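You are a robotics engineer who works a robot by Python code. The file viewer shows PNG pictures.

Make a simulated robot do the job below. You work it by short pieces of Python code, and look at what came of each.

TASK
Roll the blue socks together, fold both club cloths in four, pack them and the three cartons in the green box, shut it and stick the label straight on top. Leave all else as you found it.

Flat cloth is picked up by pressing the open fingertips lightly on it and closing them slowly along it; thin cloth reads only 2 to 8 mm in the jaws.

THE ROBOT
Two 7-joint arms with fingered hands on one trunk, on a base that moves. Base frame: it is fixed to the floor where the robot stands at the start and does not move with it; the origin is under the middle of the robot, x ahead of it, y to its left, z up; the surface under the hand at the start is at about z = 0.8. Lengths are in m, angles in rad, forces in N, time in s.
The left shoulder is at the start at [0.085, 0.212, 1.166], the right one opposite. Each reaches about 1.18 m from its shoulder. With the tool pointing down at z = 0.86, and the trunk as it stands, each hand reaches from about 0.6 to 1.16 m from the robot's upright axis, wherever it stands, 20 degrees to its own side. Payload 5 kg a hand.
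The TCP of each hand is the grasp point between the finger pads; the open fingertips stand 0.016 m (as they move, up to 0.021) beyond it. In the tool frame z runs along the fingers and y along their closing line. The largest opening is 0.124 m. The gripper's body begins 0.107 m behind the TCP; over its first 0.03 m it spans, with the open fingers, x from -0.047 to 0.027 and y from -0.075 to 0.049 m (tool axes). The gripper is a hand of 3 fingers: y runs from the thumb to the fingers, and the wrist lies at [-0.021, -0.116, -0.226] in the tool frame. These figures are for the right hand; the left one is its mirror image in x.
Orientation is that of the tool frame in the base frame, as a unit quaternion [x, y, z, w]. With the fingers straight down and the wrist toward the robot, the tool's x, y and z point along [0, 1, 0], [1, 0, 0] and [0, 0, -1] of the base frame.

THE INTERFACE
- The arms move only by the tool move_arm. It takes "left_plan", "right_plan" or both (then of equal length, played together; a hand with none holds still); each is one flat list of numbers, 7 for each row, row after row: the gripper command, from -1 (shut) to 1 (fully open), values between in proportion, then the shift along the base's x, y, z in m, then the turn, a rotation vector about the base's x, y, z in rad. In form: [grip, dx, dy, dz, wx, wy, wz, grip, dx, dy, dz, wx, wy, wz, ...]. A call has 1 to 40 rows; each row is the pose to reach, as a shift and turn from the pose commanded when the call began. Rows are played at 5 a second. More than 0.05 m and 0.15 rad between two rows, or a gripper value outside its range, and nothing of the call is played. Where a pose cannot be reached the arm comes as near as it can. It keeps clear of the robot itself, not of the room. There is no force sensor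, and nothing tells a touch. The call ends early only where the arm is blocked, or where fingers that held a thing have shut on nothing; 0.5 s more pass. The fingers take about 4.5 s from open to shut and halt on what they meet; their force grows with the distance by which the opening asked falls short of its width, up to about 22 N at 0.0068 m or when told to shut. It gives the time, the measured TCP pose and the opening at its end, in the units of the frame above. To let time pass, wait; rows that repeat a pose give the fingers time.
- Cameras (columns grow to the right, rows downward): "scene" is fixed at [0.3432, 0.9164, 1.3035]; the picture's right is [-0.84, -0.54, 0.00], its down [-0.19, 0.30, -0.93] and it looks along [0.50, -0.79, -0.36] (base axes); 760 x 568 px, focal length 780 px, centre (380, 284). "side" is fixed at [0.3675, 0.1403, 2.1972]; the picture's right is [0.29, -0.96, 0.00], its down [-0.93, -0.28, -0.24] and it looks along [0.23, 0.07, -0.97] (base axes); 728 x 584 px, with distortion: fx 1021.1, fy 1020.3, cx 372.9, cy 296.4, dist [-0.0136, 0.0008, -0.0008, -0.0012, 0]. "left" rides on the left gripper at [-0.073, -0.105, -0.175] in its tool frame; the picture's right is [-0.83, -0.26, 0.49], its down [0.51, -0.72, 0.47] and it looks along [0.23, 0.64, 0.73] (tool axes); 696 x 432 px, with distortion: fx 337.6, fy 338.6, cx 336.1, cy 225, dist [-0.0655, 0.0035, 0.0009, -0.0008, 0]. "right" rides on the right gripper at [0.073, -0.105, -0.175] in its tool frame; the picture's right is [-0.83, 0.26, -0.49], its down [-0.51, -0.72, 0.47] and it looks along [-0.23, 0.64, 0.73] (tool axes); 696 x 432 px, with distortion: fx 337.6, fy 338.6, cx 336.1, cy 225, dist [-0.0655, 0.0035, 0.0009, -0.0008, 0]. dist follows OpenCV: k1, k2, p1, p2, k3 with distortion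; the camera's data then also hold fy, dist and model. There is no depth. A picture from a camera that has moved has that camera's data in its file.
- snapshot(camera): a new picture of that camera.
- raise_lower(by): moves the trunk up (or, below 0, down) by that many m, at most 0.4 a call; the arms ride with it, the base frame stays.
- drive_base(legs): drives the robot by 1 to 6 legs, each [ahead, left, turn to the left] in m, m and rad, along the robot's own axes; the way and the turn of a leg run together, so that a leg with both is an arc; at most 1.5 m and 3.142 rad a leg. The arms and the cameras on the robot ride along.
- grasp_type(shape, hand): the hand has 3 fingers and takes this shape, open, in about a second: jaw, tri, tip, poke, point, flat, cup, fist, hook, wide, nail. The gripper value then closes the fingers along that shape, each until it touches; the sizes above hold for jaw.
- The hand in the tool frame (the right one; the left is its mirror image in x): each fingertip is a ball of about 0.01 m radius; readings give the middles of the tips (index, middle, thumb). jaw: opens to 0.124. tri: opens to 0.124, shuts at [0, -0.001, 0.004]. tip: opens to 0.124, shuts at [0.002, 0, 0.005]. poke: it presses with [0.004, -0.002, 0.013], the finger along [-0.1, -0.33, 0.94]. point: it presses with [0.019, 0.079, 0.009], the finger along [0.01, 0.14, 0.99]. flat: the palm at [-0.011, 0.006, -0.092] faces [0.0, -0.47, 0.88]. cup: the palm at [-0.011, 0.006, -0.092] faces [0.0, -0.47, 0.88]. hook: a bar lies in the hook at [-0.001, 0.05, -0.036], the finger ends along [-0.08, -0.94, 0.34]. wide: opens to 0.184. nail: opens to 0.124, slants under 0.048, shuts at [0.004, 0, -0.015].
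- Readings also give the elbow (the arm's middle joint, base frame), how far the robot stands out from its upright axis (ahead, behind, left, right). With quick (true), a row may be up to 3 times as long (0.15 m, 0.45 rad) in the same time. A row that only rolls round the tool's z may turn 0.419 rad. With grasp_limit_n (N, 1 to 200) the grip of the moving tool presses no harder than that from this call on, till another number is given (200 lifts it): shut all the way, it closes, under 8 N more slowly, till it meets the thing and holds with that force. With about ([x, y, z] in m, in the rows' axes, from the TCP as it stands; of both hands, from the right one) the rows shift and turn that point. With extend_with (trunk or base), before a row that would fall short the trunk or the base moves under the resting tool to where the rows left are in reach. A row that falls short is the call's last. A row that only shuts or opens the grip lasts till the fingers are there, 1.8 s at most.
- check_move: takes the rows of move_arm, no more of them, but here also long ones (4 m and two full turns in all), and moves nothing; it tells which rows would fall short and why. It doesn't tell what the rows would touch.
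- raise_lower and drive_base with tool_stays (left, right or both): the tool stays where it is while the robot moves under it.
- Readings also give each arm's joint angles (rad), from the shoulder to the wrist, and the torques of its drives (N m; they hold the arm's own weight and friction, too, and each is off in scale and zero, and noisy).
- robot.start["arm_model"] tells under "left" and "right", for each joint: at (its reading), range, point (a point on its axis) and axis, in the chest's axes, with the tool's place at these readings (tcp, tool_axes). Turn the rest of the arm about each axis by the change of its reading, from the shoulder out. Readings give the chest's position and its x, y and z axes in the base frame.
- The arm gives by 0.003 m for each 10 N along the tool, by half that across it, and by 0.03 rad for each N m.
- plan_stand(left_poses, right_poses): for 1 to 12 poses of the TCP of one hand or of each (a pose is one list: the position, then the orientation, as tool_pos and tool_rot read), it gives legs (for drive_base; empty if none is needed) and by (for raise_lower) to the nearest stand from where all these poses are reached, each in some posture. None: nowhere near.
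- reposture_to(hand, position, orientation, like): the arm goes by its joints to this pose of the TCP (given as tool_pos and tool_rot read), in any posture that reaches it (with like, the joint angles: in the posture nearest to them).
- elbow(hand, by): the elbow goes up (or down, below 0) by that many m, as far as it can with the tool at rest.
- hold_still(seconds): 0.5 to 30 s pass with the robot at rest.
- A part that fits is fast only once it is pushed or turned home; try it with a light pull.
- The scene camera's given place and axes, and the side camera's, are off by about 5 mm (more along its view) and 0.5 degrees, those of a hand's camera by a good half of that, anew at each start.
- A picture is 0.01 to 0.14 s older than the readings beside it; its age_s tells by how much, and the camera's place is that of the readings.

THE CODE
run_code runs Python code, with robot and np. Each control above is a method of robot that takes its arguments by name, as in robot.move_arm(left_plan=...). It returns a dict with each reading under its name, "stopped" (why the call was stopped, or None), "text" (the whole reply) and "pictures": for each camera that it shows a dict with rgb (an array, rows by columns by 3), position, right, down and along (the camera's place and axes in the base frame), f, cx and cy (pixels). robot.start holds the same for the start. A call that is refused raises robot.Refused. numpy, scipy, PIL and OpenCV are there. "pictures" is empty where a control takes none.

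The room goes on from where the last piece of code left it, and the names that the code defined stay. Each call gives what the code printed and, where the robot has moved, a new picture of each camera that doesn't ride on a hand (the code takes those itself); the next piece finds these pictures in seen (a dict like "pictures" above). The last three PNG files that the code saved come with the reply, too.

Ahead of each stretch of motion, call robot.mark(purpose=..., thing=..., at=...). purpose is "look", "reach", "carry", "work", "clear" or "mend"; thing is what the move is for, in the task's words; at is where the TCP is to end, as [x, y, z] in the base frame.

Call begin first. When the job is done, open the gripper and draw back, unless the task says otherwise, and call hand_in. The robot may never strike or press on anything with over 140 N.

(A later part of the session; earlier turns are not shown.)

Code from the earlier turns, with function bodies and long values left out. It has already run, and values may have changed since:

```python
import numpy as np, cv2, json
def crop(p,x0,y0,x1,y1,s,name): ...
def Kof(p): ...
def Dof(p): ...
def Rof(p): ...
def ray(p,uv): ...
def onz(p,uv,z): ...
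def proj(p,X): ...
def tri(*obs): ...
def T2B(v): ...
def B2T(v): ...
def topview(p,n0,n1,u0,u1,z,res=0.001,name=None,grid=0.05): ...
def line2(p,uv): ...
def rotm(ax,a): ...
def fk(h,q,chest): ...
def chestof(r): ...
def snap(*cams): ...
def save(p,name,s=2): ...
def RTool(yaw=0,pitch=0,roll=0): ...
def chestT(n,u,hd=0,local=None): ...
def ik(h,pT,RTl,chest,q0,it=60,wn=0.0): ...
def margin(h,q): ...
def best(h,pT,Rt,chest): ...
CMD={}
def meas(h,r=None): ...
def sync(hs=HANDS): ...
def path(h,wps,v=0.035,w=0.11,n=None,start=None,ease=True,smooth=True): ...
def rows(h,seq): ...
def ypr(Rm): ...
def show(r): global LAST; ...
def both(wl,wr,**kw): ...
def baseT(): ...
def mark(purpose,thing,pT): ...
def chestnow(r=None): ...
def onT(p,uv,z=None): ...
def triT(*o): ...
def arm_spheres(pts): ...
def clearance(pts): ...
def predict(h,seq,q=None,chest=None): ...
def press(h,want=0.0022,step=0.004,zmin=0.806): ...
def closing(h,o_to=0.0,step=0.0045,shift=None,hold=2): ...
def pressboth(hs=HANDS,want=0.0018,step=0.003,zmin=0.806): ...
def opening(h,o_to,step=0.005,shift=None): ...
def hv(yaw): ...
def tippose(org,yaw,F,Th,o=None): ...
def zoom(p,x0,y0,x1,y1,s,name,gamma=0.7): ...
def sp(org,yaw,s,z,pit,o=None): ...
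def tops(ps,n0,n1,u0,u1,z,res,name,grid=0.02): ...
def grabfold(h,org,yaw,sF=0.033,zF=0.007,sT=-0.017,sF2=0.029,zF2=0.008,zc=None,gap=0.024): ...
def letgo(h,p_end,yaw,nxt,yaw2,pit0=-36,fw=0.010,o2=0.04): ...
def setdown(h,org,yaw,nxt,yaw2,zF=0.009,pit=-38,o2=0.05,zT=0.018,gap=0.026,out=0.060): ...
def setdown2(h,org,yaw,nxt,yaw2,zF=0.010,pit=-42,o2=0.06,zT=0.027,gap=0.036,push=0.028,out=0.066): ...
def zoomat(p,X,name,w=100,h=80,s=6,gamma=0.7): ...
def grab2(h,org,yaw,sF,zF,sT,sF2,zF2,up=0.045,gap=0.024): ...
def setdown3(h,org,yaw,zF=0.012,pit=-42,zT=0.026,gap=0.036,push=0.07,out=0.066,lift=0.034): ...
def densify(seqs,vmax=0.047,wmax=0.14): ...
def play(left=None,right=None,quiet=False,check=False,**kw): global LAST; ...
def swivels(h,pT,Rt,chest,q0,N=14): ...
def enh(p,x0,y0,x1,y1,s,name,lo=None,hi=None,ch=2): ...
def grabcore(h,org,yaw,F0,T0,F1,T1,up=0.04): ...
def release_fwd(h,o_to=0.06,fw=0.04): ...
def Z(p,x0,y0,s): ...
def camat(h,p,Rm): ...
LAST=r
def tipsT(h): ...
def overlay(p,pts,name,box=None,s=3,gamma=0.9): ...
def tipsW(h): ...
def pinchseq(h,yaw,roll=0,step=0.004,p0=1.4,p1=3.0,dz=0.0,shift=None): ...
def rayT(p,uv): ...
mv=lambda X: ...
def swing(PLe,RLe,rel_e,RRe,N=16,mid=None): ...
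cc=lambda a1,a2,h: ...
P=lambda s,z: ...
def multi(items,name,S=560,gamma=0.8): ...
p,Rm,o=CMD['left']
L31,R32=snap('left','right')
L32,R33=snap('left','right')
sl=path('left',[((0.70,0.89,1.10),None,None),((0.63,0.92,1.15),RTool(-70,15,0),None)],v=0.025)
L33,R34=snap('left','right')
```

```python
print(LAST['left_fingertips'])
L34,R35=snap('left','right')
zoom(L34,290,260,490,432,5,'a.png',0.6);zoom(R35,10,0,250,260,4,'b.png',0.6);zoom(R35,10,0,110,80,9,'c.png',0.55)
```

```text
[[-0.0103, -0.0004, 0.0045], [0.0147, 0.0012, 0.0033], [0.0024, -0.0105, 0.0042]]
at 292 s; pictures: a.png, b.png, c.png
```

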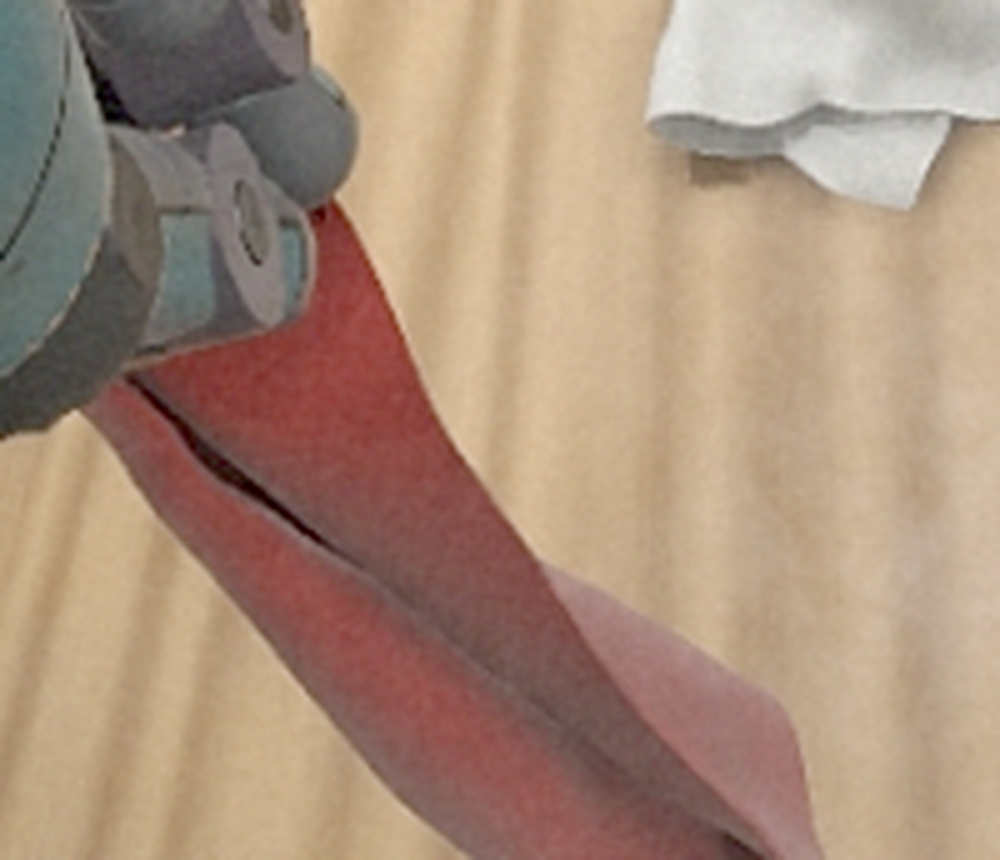

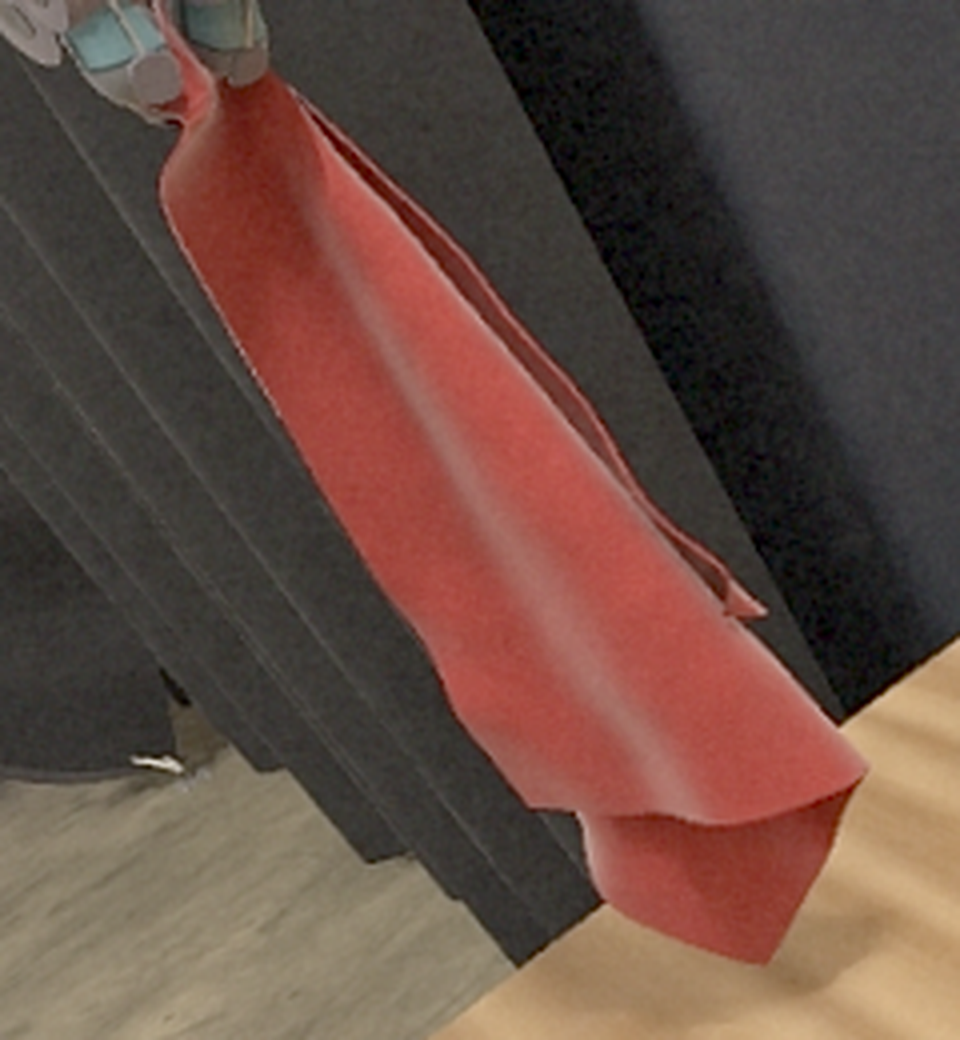

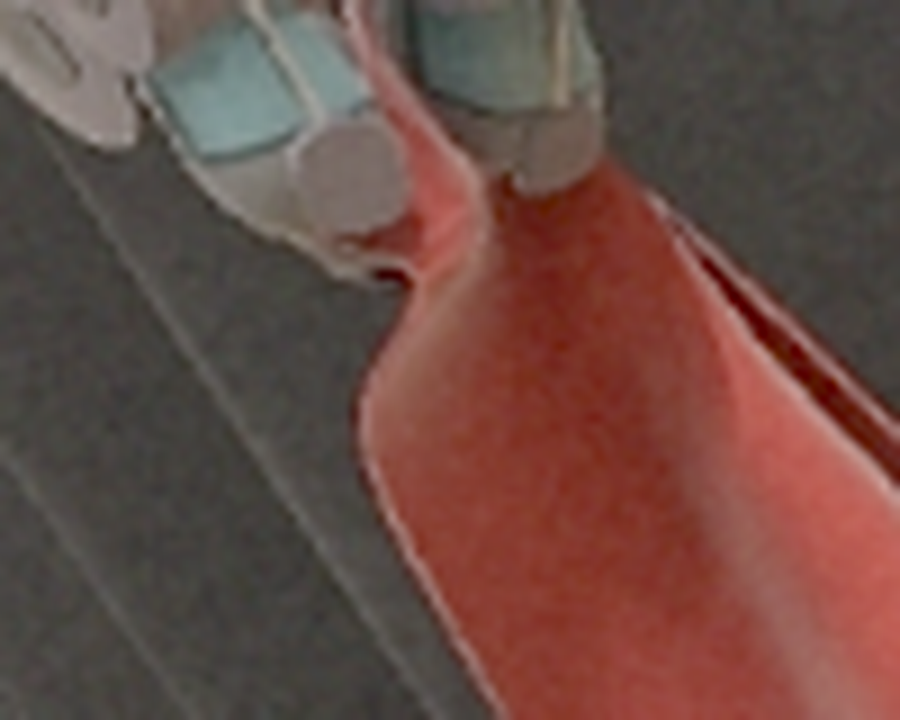

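```python
b=Z(R35,10,0,4);a=Z(L34,290,260,5)
PL=meas('left')[0];yl0=ypr(meas('left')[1])
o,d=rayT(*b(530,805))
for t in np.arange(0.38,0.52,0.02):
    X=o+t*d;print(round(t,2),np.round(X,3),round(np.linalg.norm(X-PL),3),np.round(proj(L34,T2B(X))))
print('far flute',triT(b(868,770),a(790,710)))
print('edge pt',triT(b(165,185),a(345,215)),triT(b(410,610),a(660,730)),triT(b(300,445),a(540,560)))
```

```text
0.38 [0.582 0.833 0.992] 0.188 [474. 295.]
0.4 [0.586 0.851 0.984] 0.187 [475. 316.]
0.42 [0.589 0.869 0.976] 0.187 [475. 337.]
0.44 [0.593 0.887 0.968] 0.19 [475. 358.]
0.46 [0.596 0.905 0.961] 0.195 [476. 381.]
0.48 [0.6   0.923 0.953] 0.202 [476. 403.]
0.5 [0.603 0.942 0.945] 0.21 [476. 427.]
0.52 [0.607 0.96  0.937] 0.22 [476. 451.]
far flute (array([0.6699, 0.8964, 0.8991]), [0.0237, 0.0237])
edge pt (array([0.6155, 0.9222, 1.1373]), [0.0033, 0.0033]) (array([0.6169, 0.9466, 1.0174]), [0.0087, 0.0087]) (array([0.6149, 0.9404, 1.0711]), [0.0069, 0.0069])
at 292 s; pictures: none, as the robot has not moved
```

```python
sl=path('left',[((0.66,0.92,1.15),RTool(10,15,0),None)],w=0.1)
predict('left',sl)
mark('work','red club cloth',(0.66,0.92,1.15))
play(left=sl)
```

```text
left q [ 0.93  0.75 -0.7   2.15  0.38 -1.64  0.98] elbow [0.267 1.238 1.137] err 0.0 margin 0.36 {}
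stopped: None clock 295.6
left [0.6593 0.9197 1.1527] ypr [10.4 15.2 -0.5] err mm [-0.7 -0.3  2.7] open 0.0 elbow [0.266 1.237 1.136] 
   q [0.925, 0.747, -0.689, 2.155, 0.374, -1.642, 0.986] tq [31.49, 8.63, 8.22, 4.74, -1.62, 1.58, -0.12]
right [0.5996 0.5992 0.9708] ypr [24.8  5.  45. ] err mm [-0.4 -0.8  0.8] open 0.0384 elbow [0.19  0.133 1.148] 
   q [0.787, 0.949, -0.932, 1.799, 1.662, -0.628, 0.255] tq [28.9, 17.51, 14.51, 11.81, 0.63, 0.91, -0.78]
at 296 s; pictures: scene, side
```

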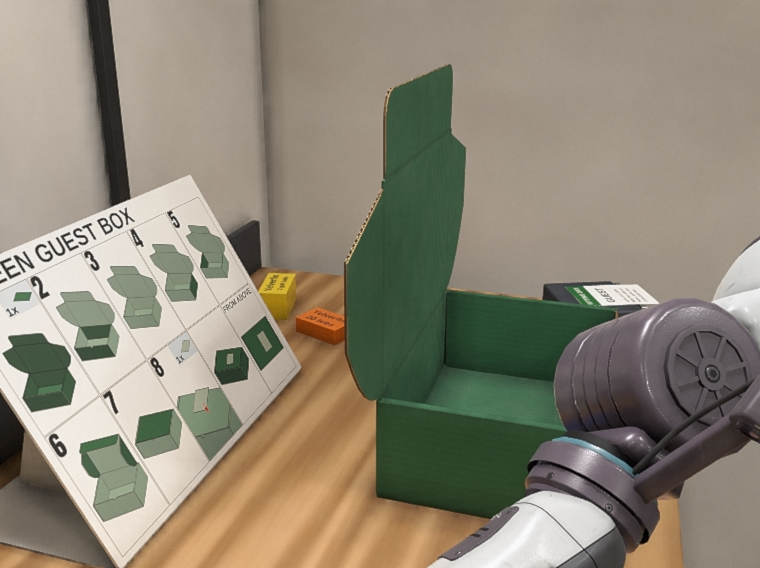

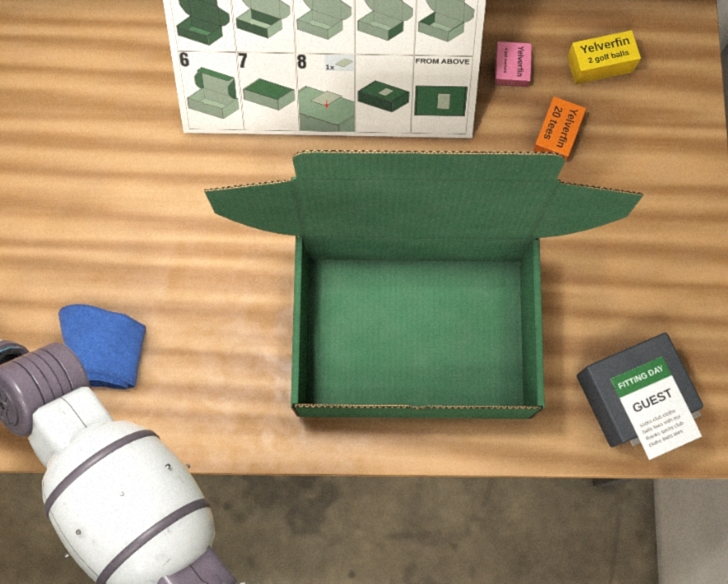

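```python
L35,R36=snap('left','right');print(LAST['left_fingertips'])
zoom(L35,290,230,560,432,4,'a.png',0.6);zoom(R36,10,0,290,270,3.8,'b.png',0.6)
```

```text
[[-0.0103, -0.0004, 0.0045], [0.015, 0.0017, 0.005], [0.003, -0.0085, 0.0027]]
at 297 s; pictures: a.png, b.png
```

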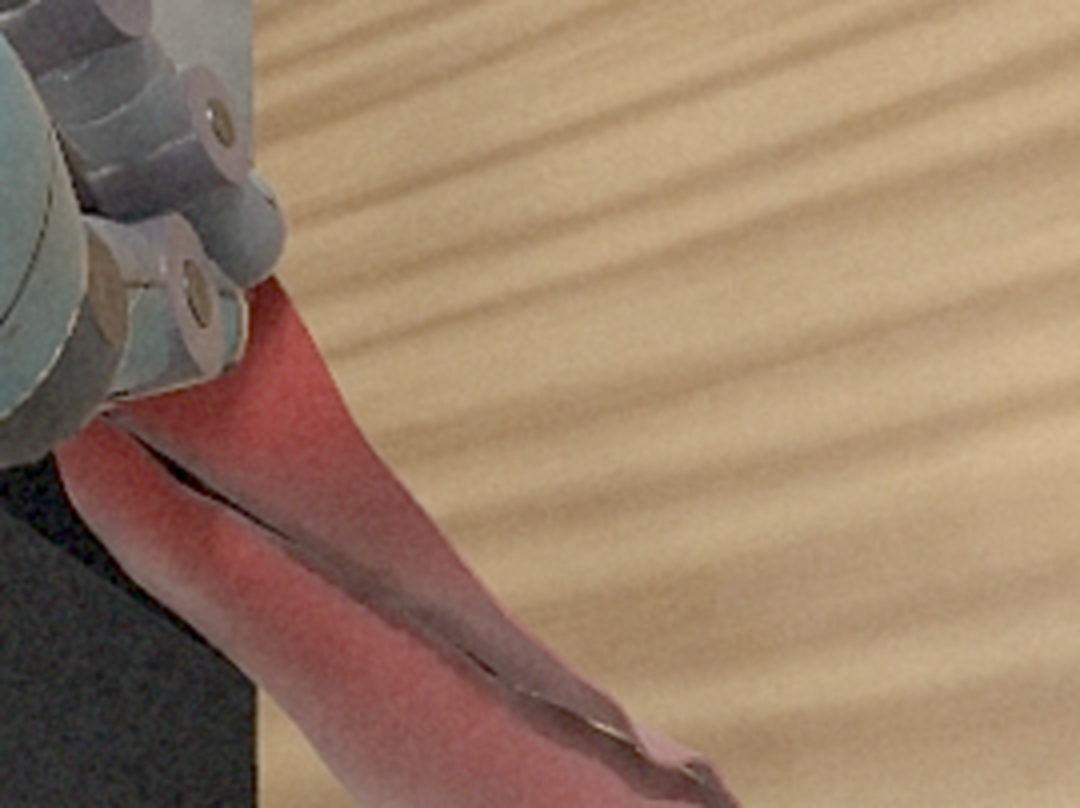

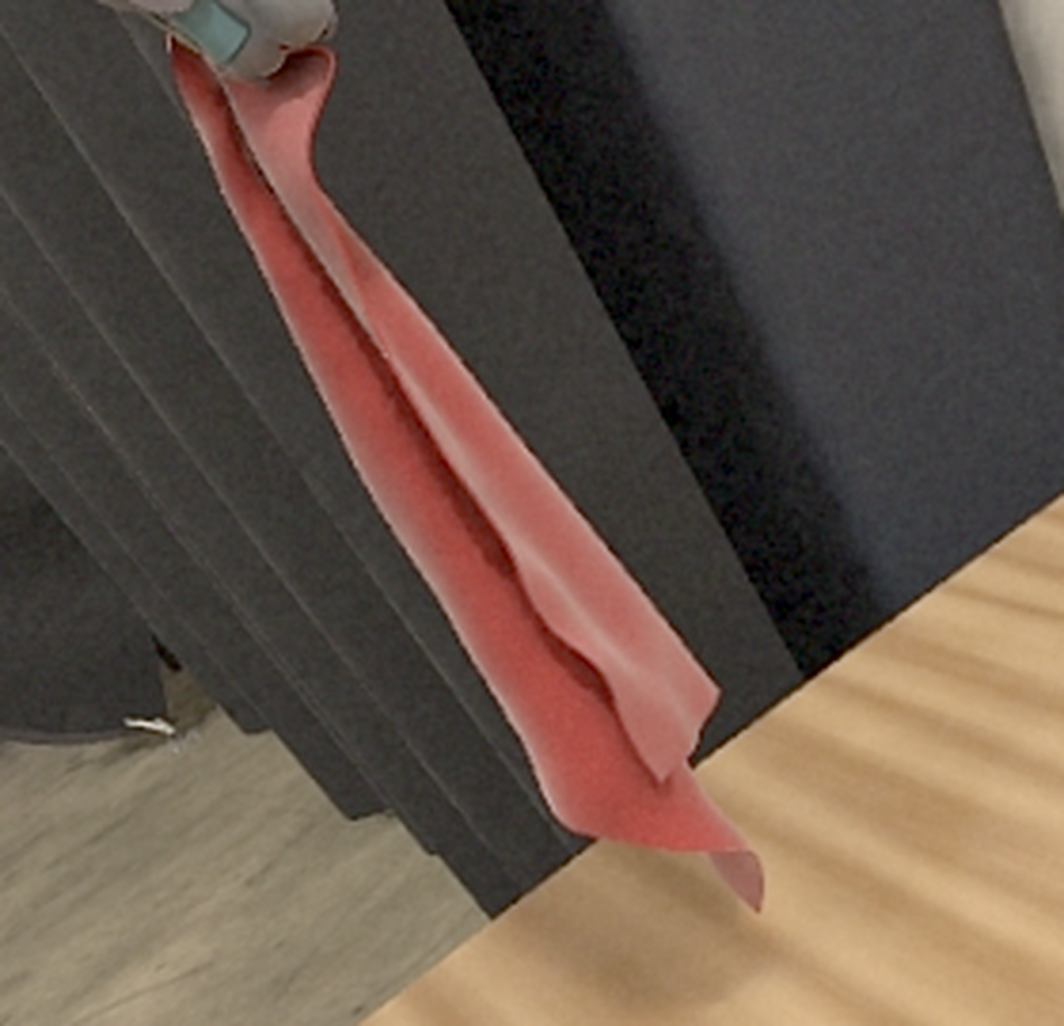

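```python
def tri_rays(rs):
    A=sum(np.eye(3)-np.outer(d,d) for o,d in rs);bb=sum((np.eye(3)-np.outer(d,d))@o for o,d in rs)
    X=np.linalg.solve(A,bb);return X,[round(float(np.linalg.norm(np.cross(X-o,d))),4) for o,d in rs]
PL2=meas('left')[0];Rz=rotm([0,0,1],np.radians(ypr(meas('left')[1])[0]-yl0[0]))
def mvray(r_): return PL2+Rz@(r_[0]-PL),Rz@r_[1]
b2=Z(R36,10,0,3.8)
for k,u1,u2 in [('S1',(530,805),(660,780)),('flute',(868,770),(720,692)),('bottom',(767,963),(758,912)),('kink',(455,705),(610,690)),('kink2',(400,595),(515,565)),('mid flute',(605,900),(565,828)),('hem',(700,822),(690,755))]:
    X,e=tri_rays([mvray(rayT(*b(*u1))),rayT(*b2(*u2))]);print(k,np.round(X,3),e,round(np.linalg.norm(X-PL2),3))
```

```text
S1 [0.63  0.897 0.937] [0.0073, 0.0073] 0.219
flute [0.695 0.978 0.904] [0.0019, 0.0019] 0.257
bottom [0.645 0.93  0.842] [0.0021, 0.0021] 0.312
kink [0.632 0.895 0.976] [0.0095, 0.0095] 0.181
kink2 [0.632 0.903 1.016] [0.0044, 0.0044] 0.141
mid flute [0.609 0.916 0.906] [0.018, 0.018] 0.252
hem [0.657 0.933 0.912] [0.0012, 0.0012] 0.241
at 297 s; pictures: none, as the robot has not moved
```

```python
Rg=RTool(-22,0,85)
G=np.array([0.642,0.912,0.955]);pre=G-0.085*Rg[:,2]
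sr=path('right',[(pre,Rg,0.034)],v=0.03,w=0.1)
predict('right',sr+path('right',[(G,Rg,0.034)],start=sr[-1]))
mark('reach','red club cloth',G)
play(right=sr)
R37,L36=snap('right','left');zoom(R37,60,100,420,432,3,'a.png',0.6);zoom(L36,290,230,696,432,3,'b.png',0.6)
```

```text
right q [ 0.21 -0.07 -0.45  1.68  0.3  -0.28  1.19] elbow [0.054 0.553 0.902] err 0.0001 margin 0.33 {'table': 0.086}
stopped: None clock 299.9
left [0.6589 0.9201 1.1529] ypr [10.5 15.2 -0.3] err mm [-1.1  0.1  2.9] open 0.0 elbow [0.266 1.237 1.136] 
   q [0.925, 0.747, -0.691, 2.155, 0.374, -1.642, 0.984] tq [31.42, 9.16, 7.59, 3.48, -1.57, 1.75, -0.03]
right [0.6099 0.8325 0.9635] ypr [-21.7   0.4  84.8] err mm [-0.4 -1.   1.1] open 0.0348 elbow [0.019 0.484 0.897] 
   q [0.131, 0.073, -0.414, 1.838, 0.403, -0.319, 1.187] tq [16.96, -8.02, -1.7, 19.84, -0.14, 1.3, -0.95]
at 300 s; pictures: scene, side, a.png, b.png
```

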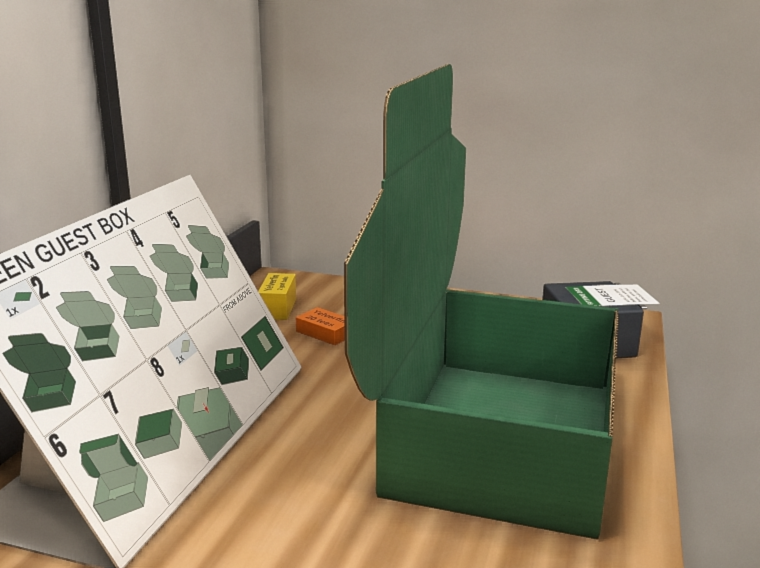

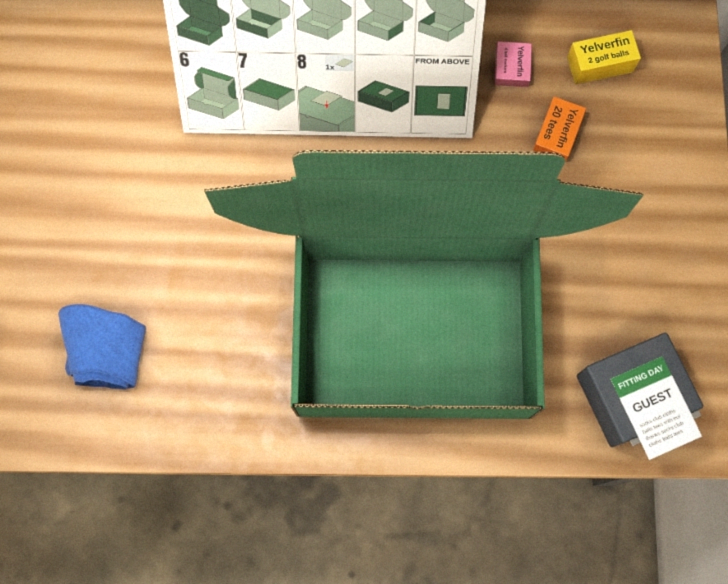

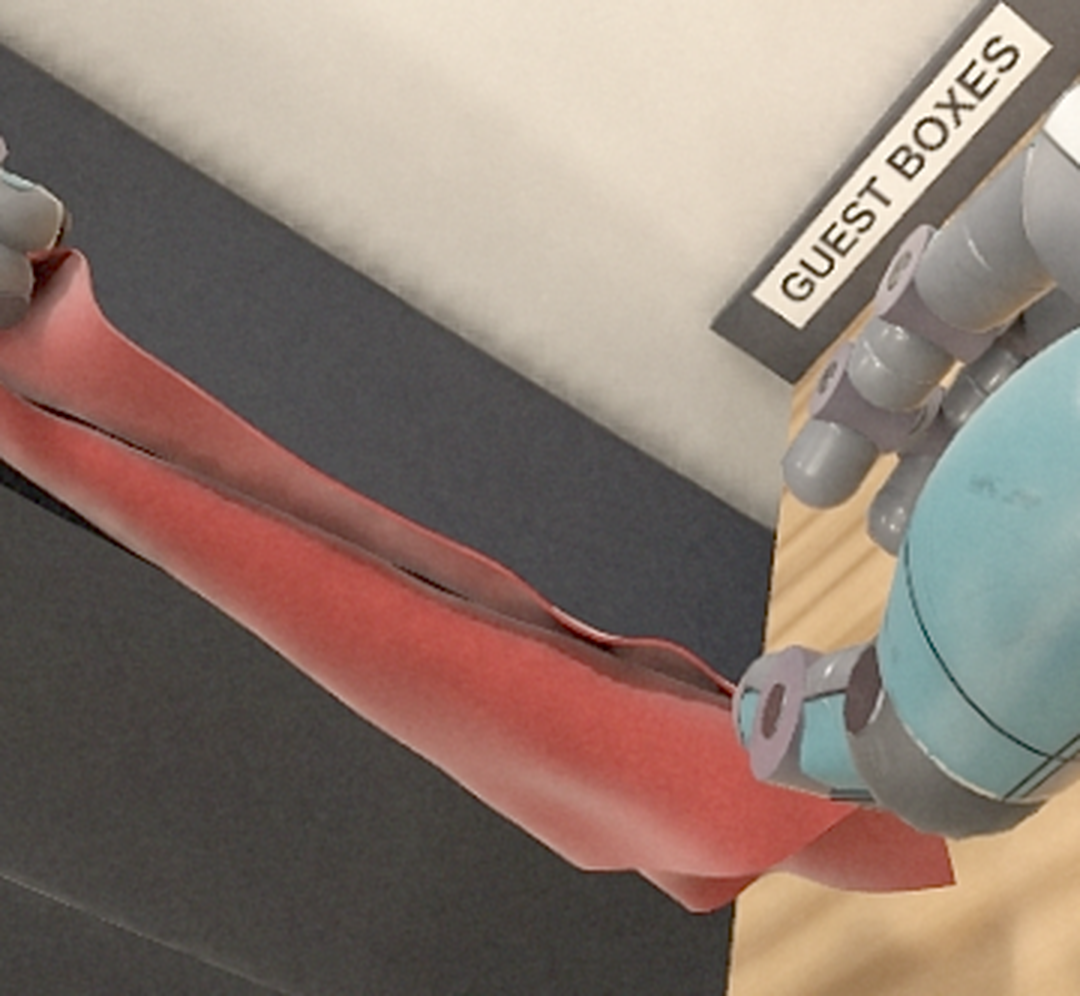

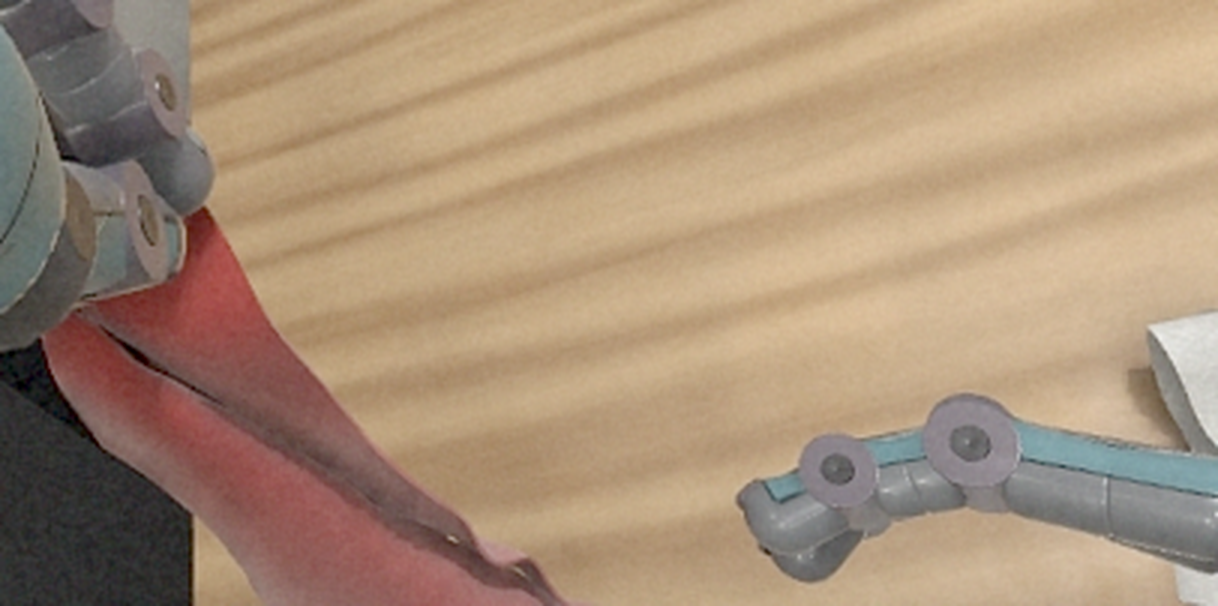

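```python
b3=Z(R37,60,100,3)
p,Rm=meas('right');print(B2T(R37['position']),B2T(R36['position']))
def curve_tri(pA,ptsA,pB,ptsB):
    # for each point of A find best match on polyline B
    out=[]
    PB=np.array(ptsB,float);dense=np.vstack([np.linspace(PB[i],PB[i+1],30) for i in range(len(PB)-1)])
    rB=[rayT(*pB(*q)) for q in dense]
    for q in ptsA:
        rA=rayT(*pA(*q));res=[tri_rays([rA,r_]) for r_ in rB];i=int(np.argmin([e[0] for X,e in res]))
        out.append((res[i][0],res[i][1][0],dense[i]))
    return out
edge37=[(110,325),(290,455),(400,515),(500,570),(550,605),(610,640),(665,642),(735,690),(790,730)]
for X,e,q in curve_tri(b2,[(330,275),(440,445),(515,565),(550,625),(598,668),(615,705),(660,780)],b3,edge37): print(np.round(X,3),e,np.round(q),'tool',np.round(Rm.T@(X-p),3))
hem37=[(585,868),(630,870),(700,878),(760,875),(800,850),(860,805)]
for X,e,q in curve_tri(b2,[(565,828),(610,840),(660,848),(710,850)],b3,hem37): print('hem',np.round(X,3),e,np.round(q),'tool',np.round(Rm.T@(X-p),3))
print(triT(b2(758,912),b3(955,885)))
```

```text
[0.4486 0.7153 1.0529] [0.517  0.4896 1.1406]
[0.629 0.892 1.102] 0.0 [172. 370.] tool [ 0.143 -0.005  0.05 ]
[0.631 0.898 1.052] 0.0001 [370. 498.] tool [ 0.094 -0.005  0.061]
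[0.631 0.897 1.013] 0.0 [514. 580.] tool [ 0.056 -0.005  0.063]
[0.63  0.898 0.992] 0.0 [585. 626.] tool [ 0.035 -0.006  0.066]
[0.635 0.896 0.974] 0.0001 [656. 642.] tool [ 0.016 -0.001  0.067]
[0.632 0.893 0.961] 0.0002 [699. 665.] tool [ 0.004 -0.002  0.064]
[0.633 0.898 0.928] 0.0001 [790. 730.] tool [-0.029 -0.003  0.072]
hem [0.603 0.92  0.923] 0.0001 [746. 876.] tool [-0.033 -0.039  0.082]
hem [0.612 0.915 0.912] 0.0 [794. 853.] tool [-0.044 -0.029  0.082]
hem [0.622 0.906 0.903] 0.0 [843. 817.] tool [-0.054 -0.016  0.078]
hem [0.64  0.918 0.885] 0.002 [860. 805.] tool [-0.07  -0.004  0.097]
(array([0.6478, 0.938 , 0.8322]), [0.0017, 0.0017])
at 300 s; pictures: none, as the robot has not moved
```

```python
p0=CMD['right'][0].copy()
TT=lambda x,y,z:p0+Rg@np.array([x,y,z])
mark('reach','red club cloth',TT(-0.008,0.018,0.08))
play(right=path('right',[(TT(-0.008,0.005,0.04),Rg,0.024),(TT(-0.008,0.005,0.064),Rg,0.024)],v=0.016))
R38,L37=snap('right','left');zoom(R38,200,180,440,400,4.5,'a.png',0.6);zoom(L37,400,330,600,432,5,'b.png',0.6)
```

```text
stopped: None clock 301.9
left [0.6589 0.9201 1.1526] ypr [10.5 15.2 -0.3] err mm [-1.1  0.1  2.6] open 0.0 elbow [0.267 1.238 1.136] 
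   q [0.925, 0.747, -0.689, 2.155, 0.375, -1.644, 0.984] tq [32.27, 9.65, 8.44, 4.64, -1.36, 1.71, -0.11]
right [0.6377 0.8899 0.9499] ypr [-21.7   0.4  84.8] err mm [-0.8 -0.2  1. ] open 0.0216 elbow [0.05 0.53 0.9 ] 
   q [0.199, -0.019, -0.45, 1.702, 0.311, -0.278, 1.218] tq [20.12, -11.63, -3.08, 20.39, -0.03, 1.56, -0.88]
at 302 s; pictures: scene, side, a.png, b.png
```

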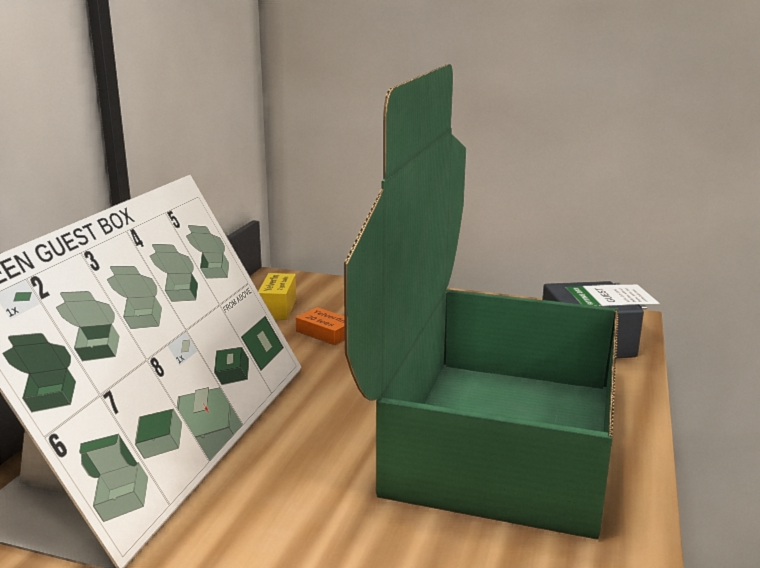

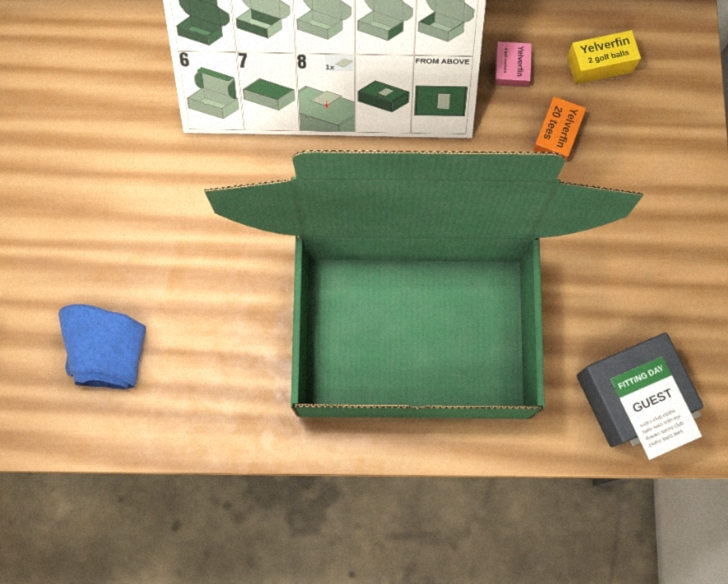

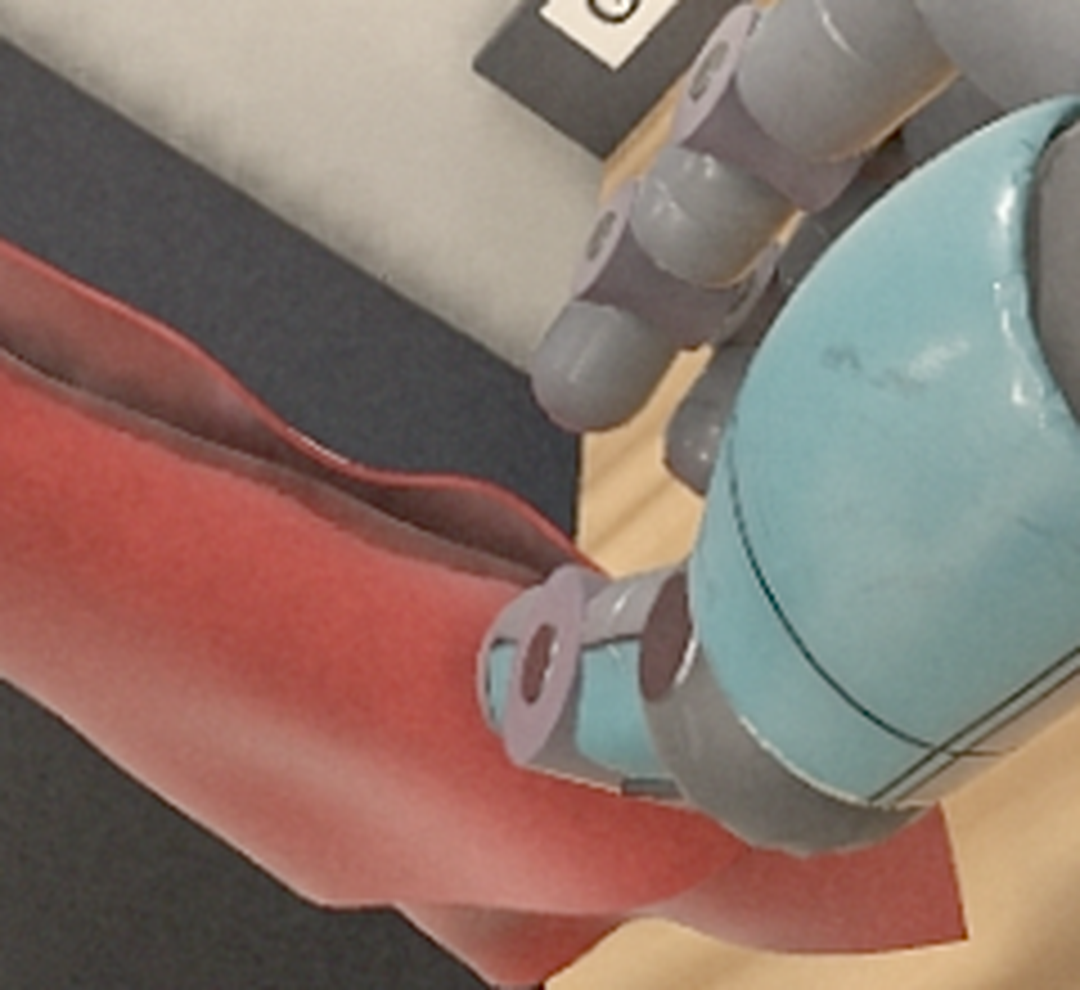

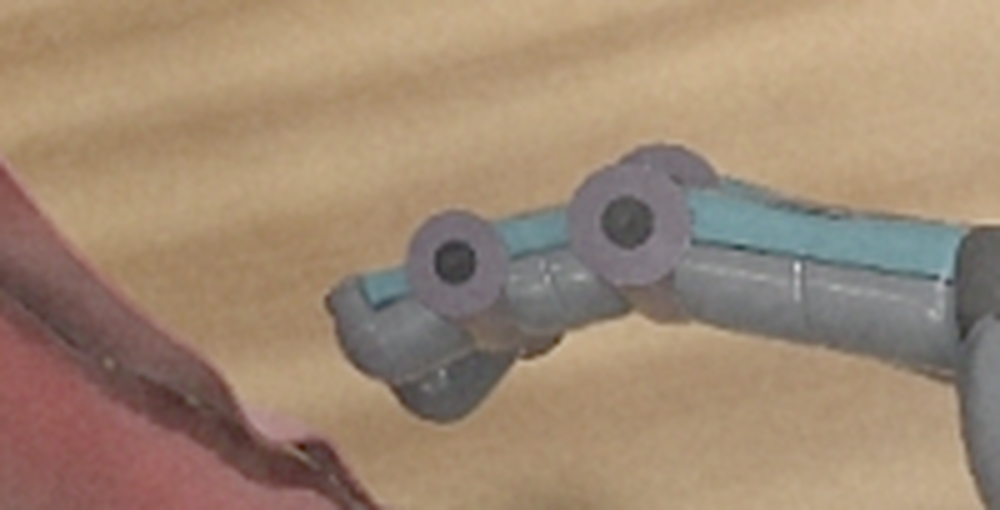

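```python
b4=Z(R38,200,180,4.5);p,Rm=meas('right')
edge38=[(0,242),(100,300),(170,335),(240,395),(300,440),(360,472),(420,480),(470,480),(520,505),(570,545),(610,578),(700,650)]
for X,e,q in curve_tri(b2,[(515,565),(550,625),(598,668),(615,705),(635,745),(660,780)],b4,edge38): print(np.round(X,3),e,np.round(q),'tool',np.round(Rm.T@(X-p),3))
for m in [(b3(500,570),b4(170,335)),(b3(610,640),b4(365,474)),(b3(665,642),b4(470,480)),(b3(955,885),b4(968,937)),(b3(585,868),b4(322,903))]:
    X,e=triT(*m);print(np.round(X,3),e,'tool',np.round(Rm.T@(X-p),3))
print(LAST['right_fingertips'])
```

```text
[0.632 0.901 1.012] 0.0 [201. 362.] tool [ 0.063 -0.01   0.002]
[0.631 0.903 0.991] 0.0001 [331. 457.] tool [ 0.041 -0.011  0.006]
[0.635 0.897 0.973] 0.0001 [467. 480.] tool [ 0.023 -0.005  0.004]
[0.633 0.895 0.96 ] 0.0 [548. 527.] tool [ 0.011 -0.006  0.002]
[0.632 0.897 0.944] 0.0001 [632. 595.] tool [-0.005 -0.008  0.005]
[0.634 0.9   0.928] 0.0007 [700. 650.] tool [-0.022 -0.008  0.01 ]
[0.641 0.907 1.016] [0.0004, 0.0004] tool [ 0.067 -0.003  0.011]
[0.647 0.916 0.979] [0.0008, 0.0008] tool [ 0.032 -0.001  0.025]
[0.649 0.908 0.966] [0.0005, 0.0005] tool [0.018 0.004 0.02 ]
[0.649 0.939 0.829] [0.0002, 0.0002] tool [-0.116 -0.008  0.061]
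[0.62  0.971 0.946] [0.0002, 0.0002] tool [ 0.002 -0.047  0.068]
[[0.0085, 0.0211, 0.0042], [-0.0169, 0.022, 0.0054], [0.0002, -0.0231, 0.0033]]
at 302 s; pictures: none, as the robot has not moved
```

```python
play(right=path('right',[(TT(-0.008,0.005,0.072),Rg,0.024),(TT(-0.008,0.011,0.079),Rg,0.024),(TT(-0.008,0.017,0.085),Rg,0.024)],v=0.006))
R39,L38=snap('right','left');zoom(R39,200,180,440,400,4.5,'a.png',0.6);zoom(L38,400,330,600,432,5,'b.png',0.6)
```

```text
stopped: None clock 303.7
left [0.6591 0.9199 1.1522] ypr [10.3 15.2 -0.3] err mm [-0.9 -0.1  2.2] open 0.0 elbow [0.267 1.238 1.135] 
   q [0.929, 0.747, -0.689, 2.157, 0.375, -1.644, 0.983] tq [31.79, 9.13, 8.57, 4.59, -1.73, 1.61, 0.04]
right [0.657  0.9049 0.9475] ypr [-22.3  -0.2  84.8] err mm [-0.5 -0.1  0.5] open 0.0216 elbow [0.075 0.531 0.903] 
   q [0.255, -0.019, -0.483, 1.642, 0.215, -0.257, 1.34] tq [21.57, -13.08, -2.33, 20.22, -0.19, 1.5, -0.84]
at 305 s; pictures: scene, side, a.png, b.png
```

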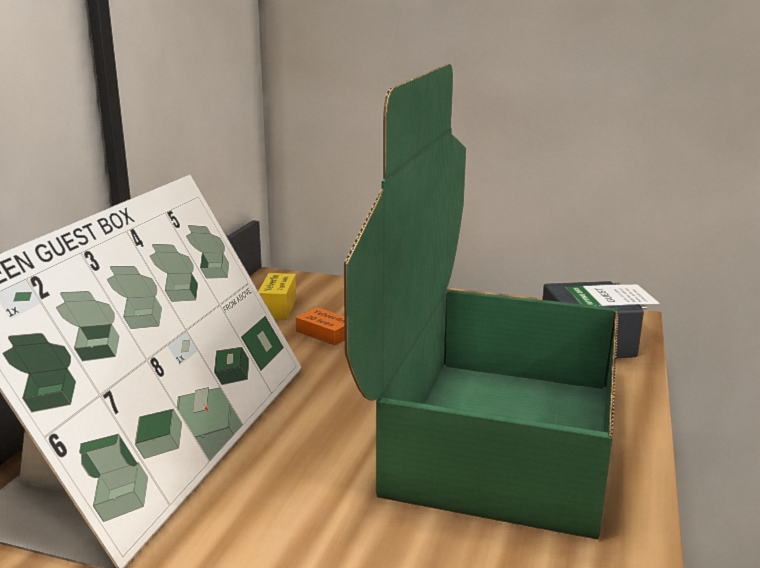

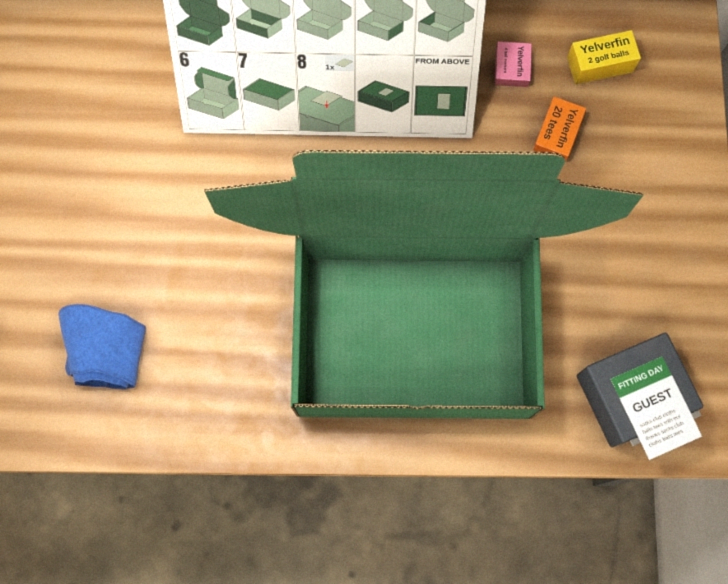

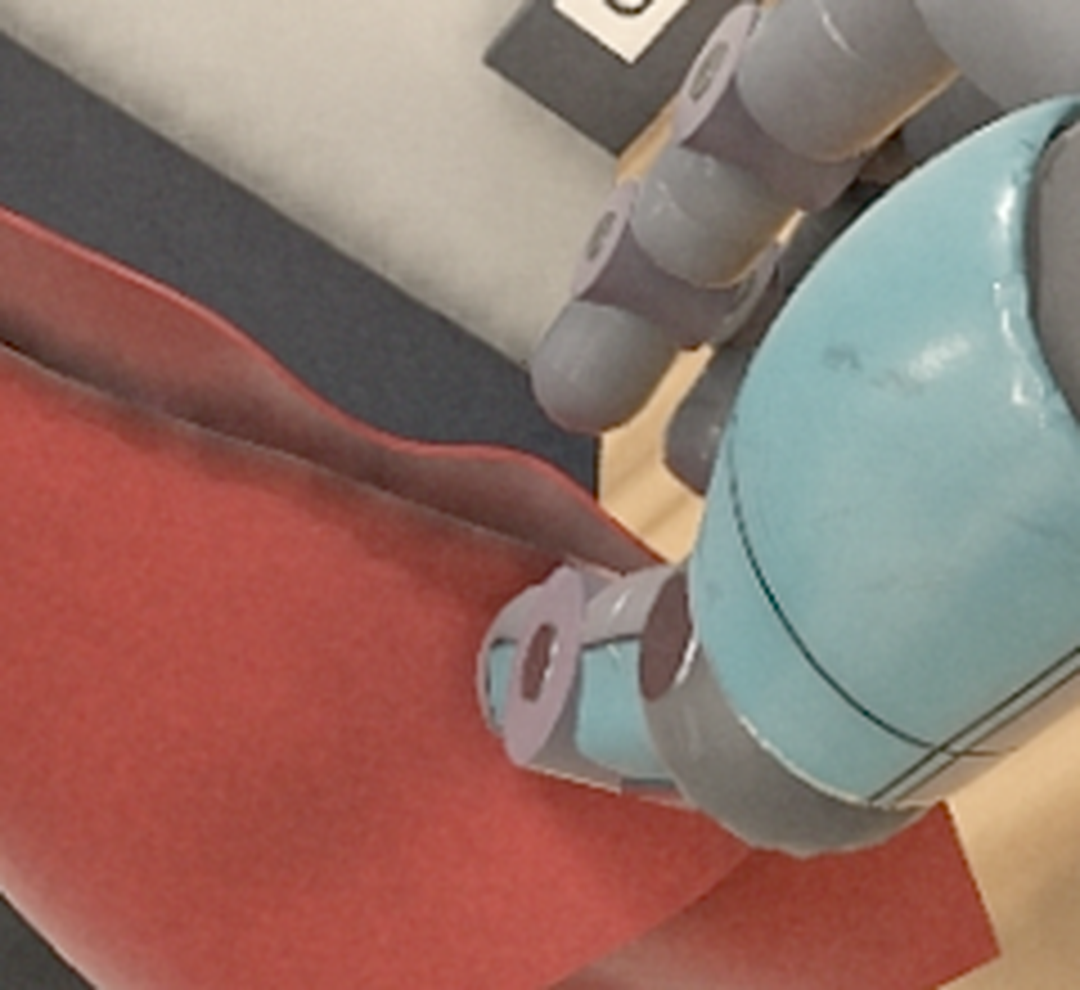

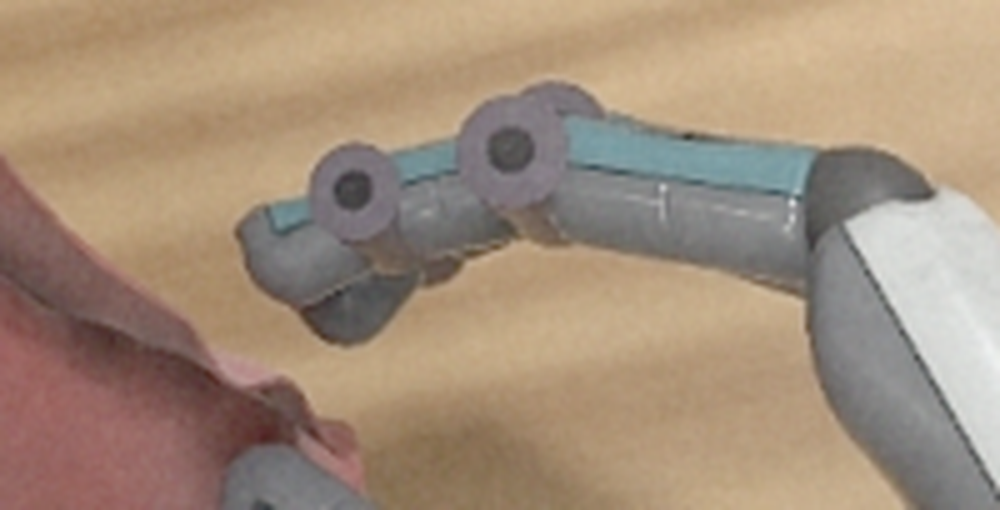

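```python
p,Rm,o=CMD['right']
pe=p+0.002*Rg[:,2]-0.004*Rg[:,1]
play(right=[(p+0.002*Rg[:,2]-0.002*Rg[:,1],Rg,0.016),(pe,Rg,0.0),(pe,Rg,0.0)])
print(LAST['right_fingertips'],LAST['left_fingertips'])
R40,L39=snap('right','left');zoom(R40,200,180,440,400,4.5,'a.png',0.6);zoom(L39,400,330,600,432,5,'b.png',0.6)
```

```text
stopped: None clock 306.0
left [0.659  0.9201 1.1525] ypr [10.5 15.2 -0.3] err mm [-1.   0.1  2.5] open 0.0 elbow [0.267 1.238 1.135] 
   q [0.929, 0.747, -0.689, 2.157, 0.375, -1.644, 0.983] tq [31.63, 9.51, 8.18, 5.23, -1.55, 1.62, -0.11]
right [0.6537 0.9081 0.9476] ypr [-21.7   0.4  84.8] err mm [-0.9 -0.2  0.7] open 0.003 elbow [0.072 0.535 0.903] 
   q [0.248, -0.028, -0.483, 1.646, 0.208, -0.258, 1.335] tq [21.7, -12.32, -3.09, 19.57, -0.07, 1.48, -0.83]
[[0.0082, 0.0108, 0.0047], [-0.0155, 0.012, 0.0049], [-0.0002, -0.0114, 0.0037]] [[-0.0103, -0.0004, 0.0045], [0.015, 0.0017, 0.005], [0.003, -0.0085, 0.0027]]
at 307 s; pictures: scene, side, a.png, b.png
```

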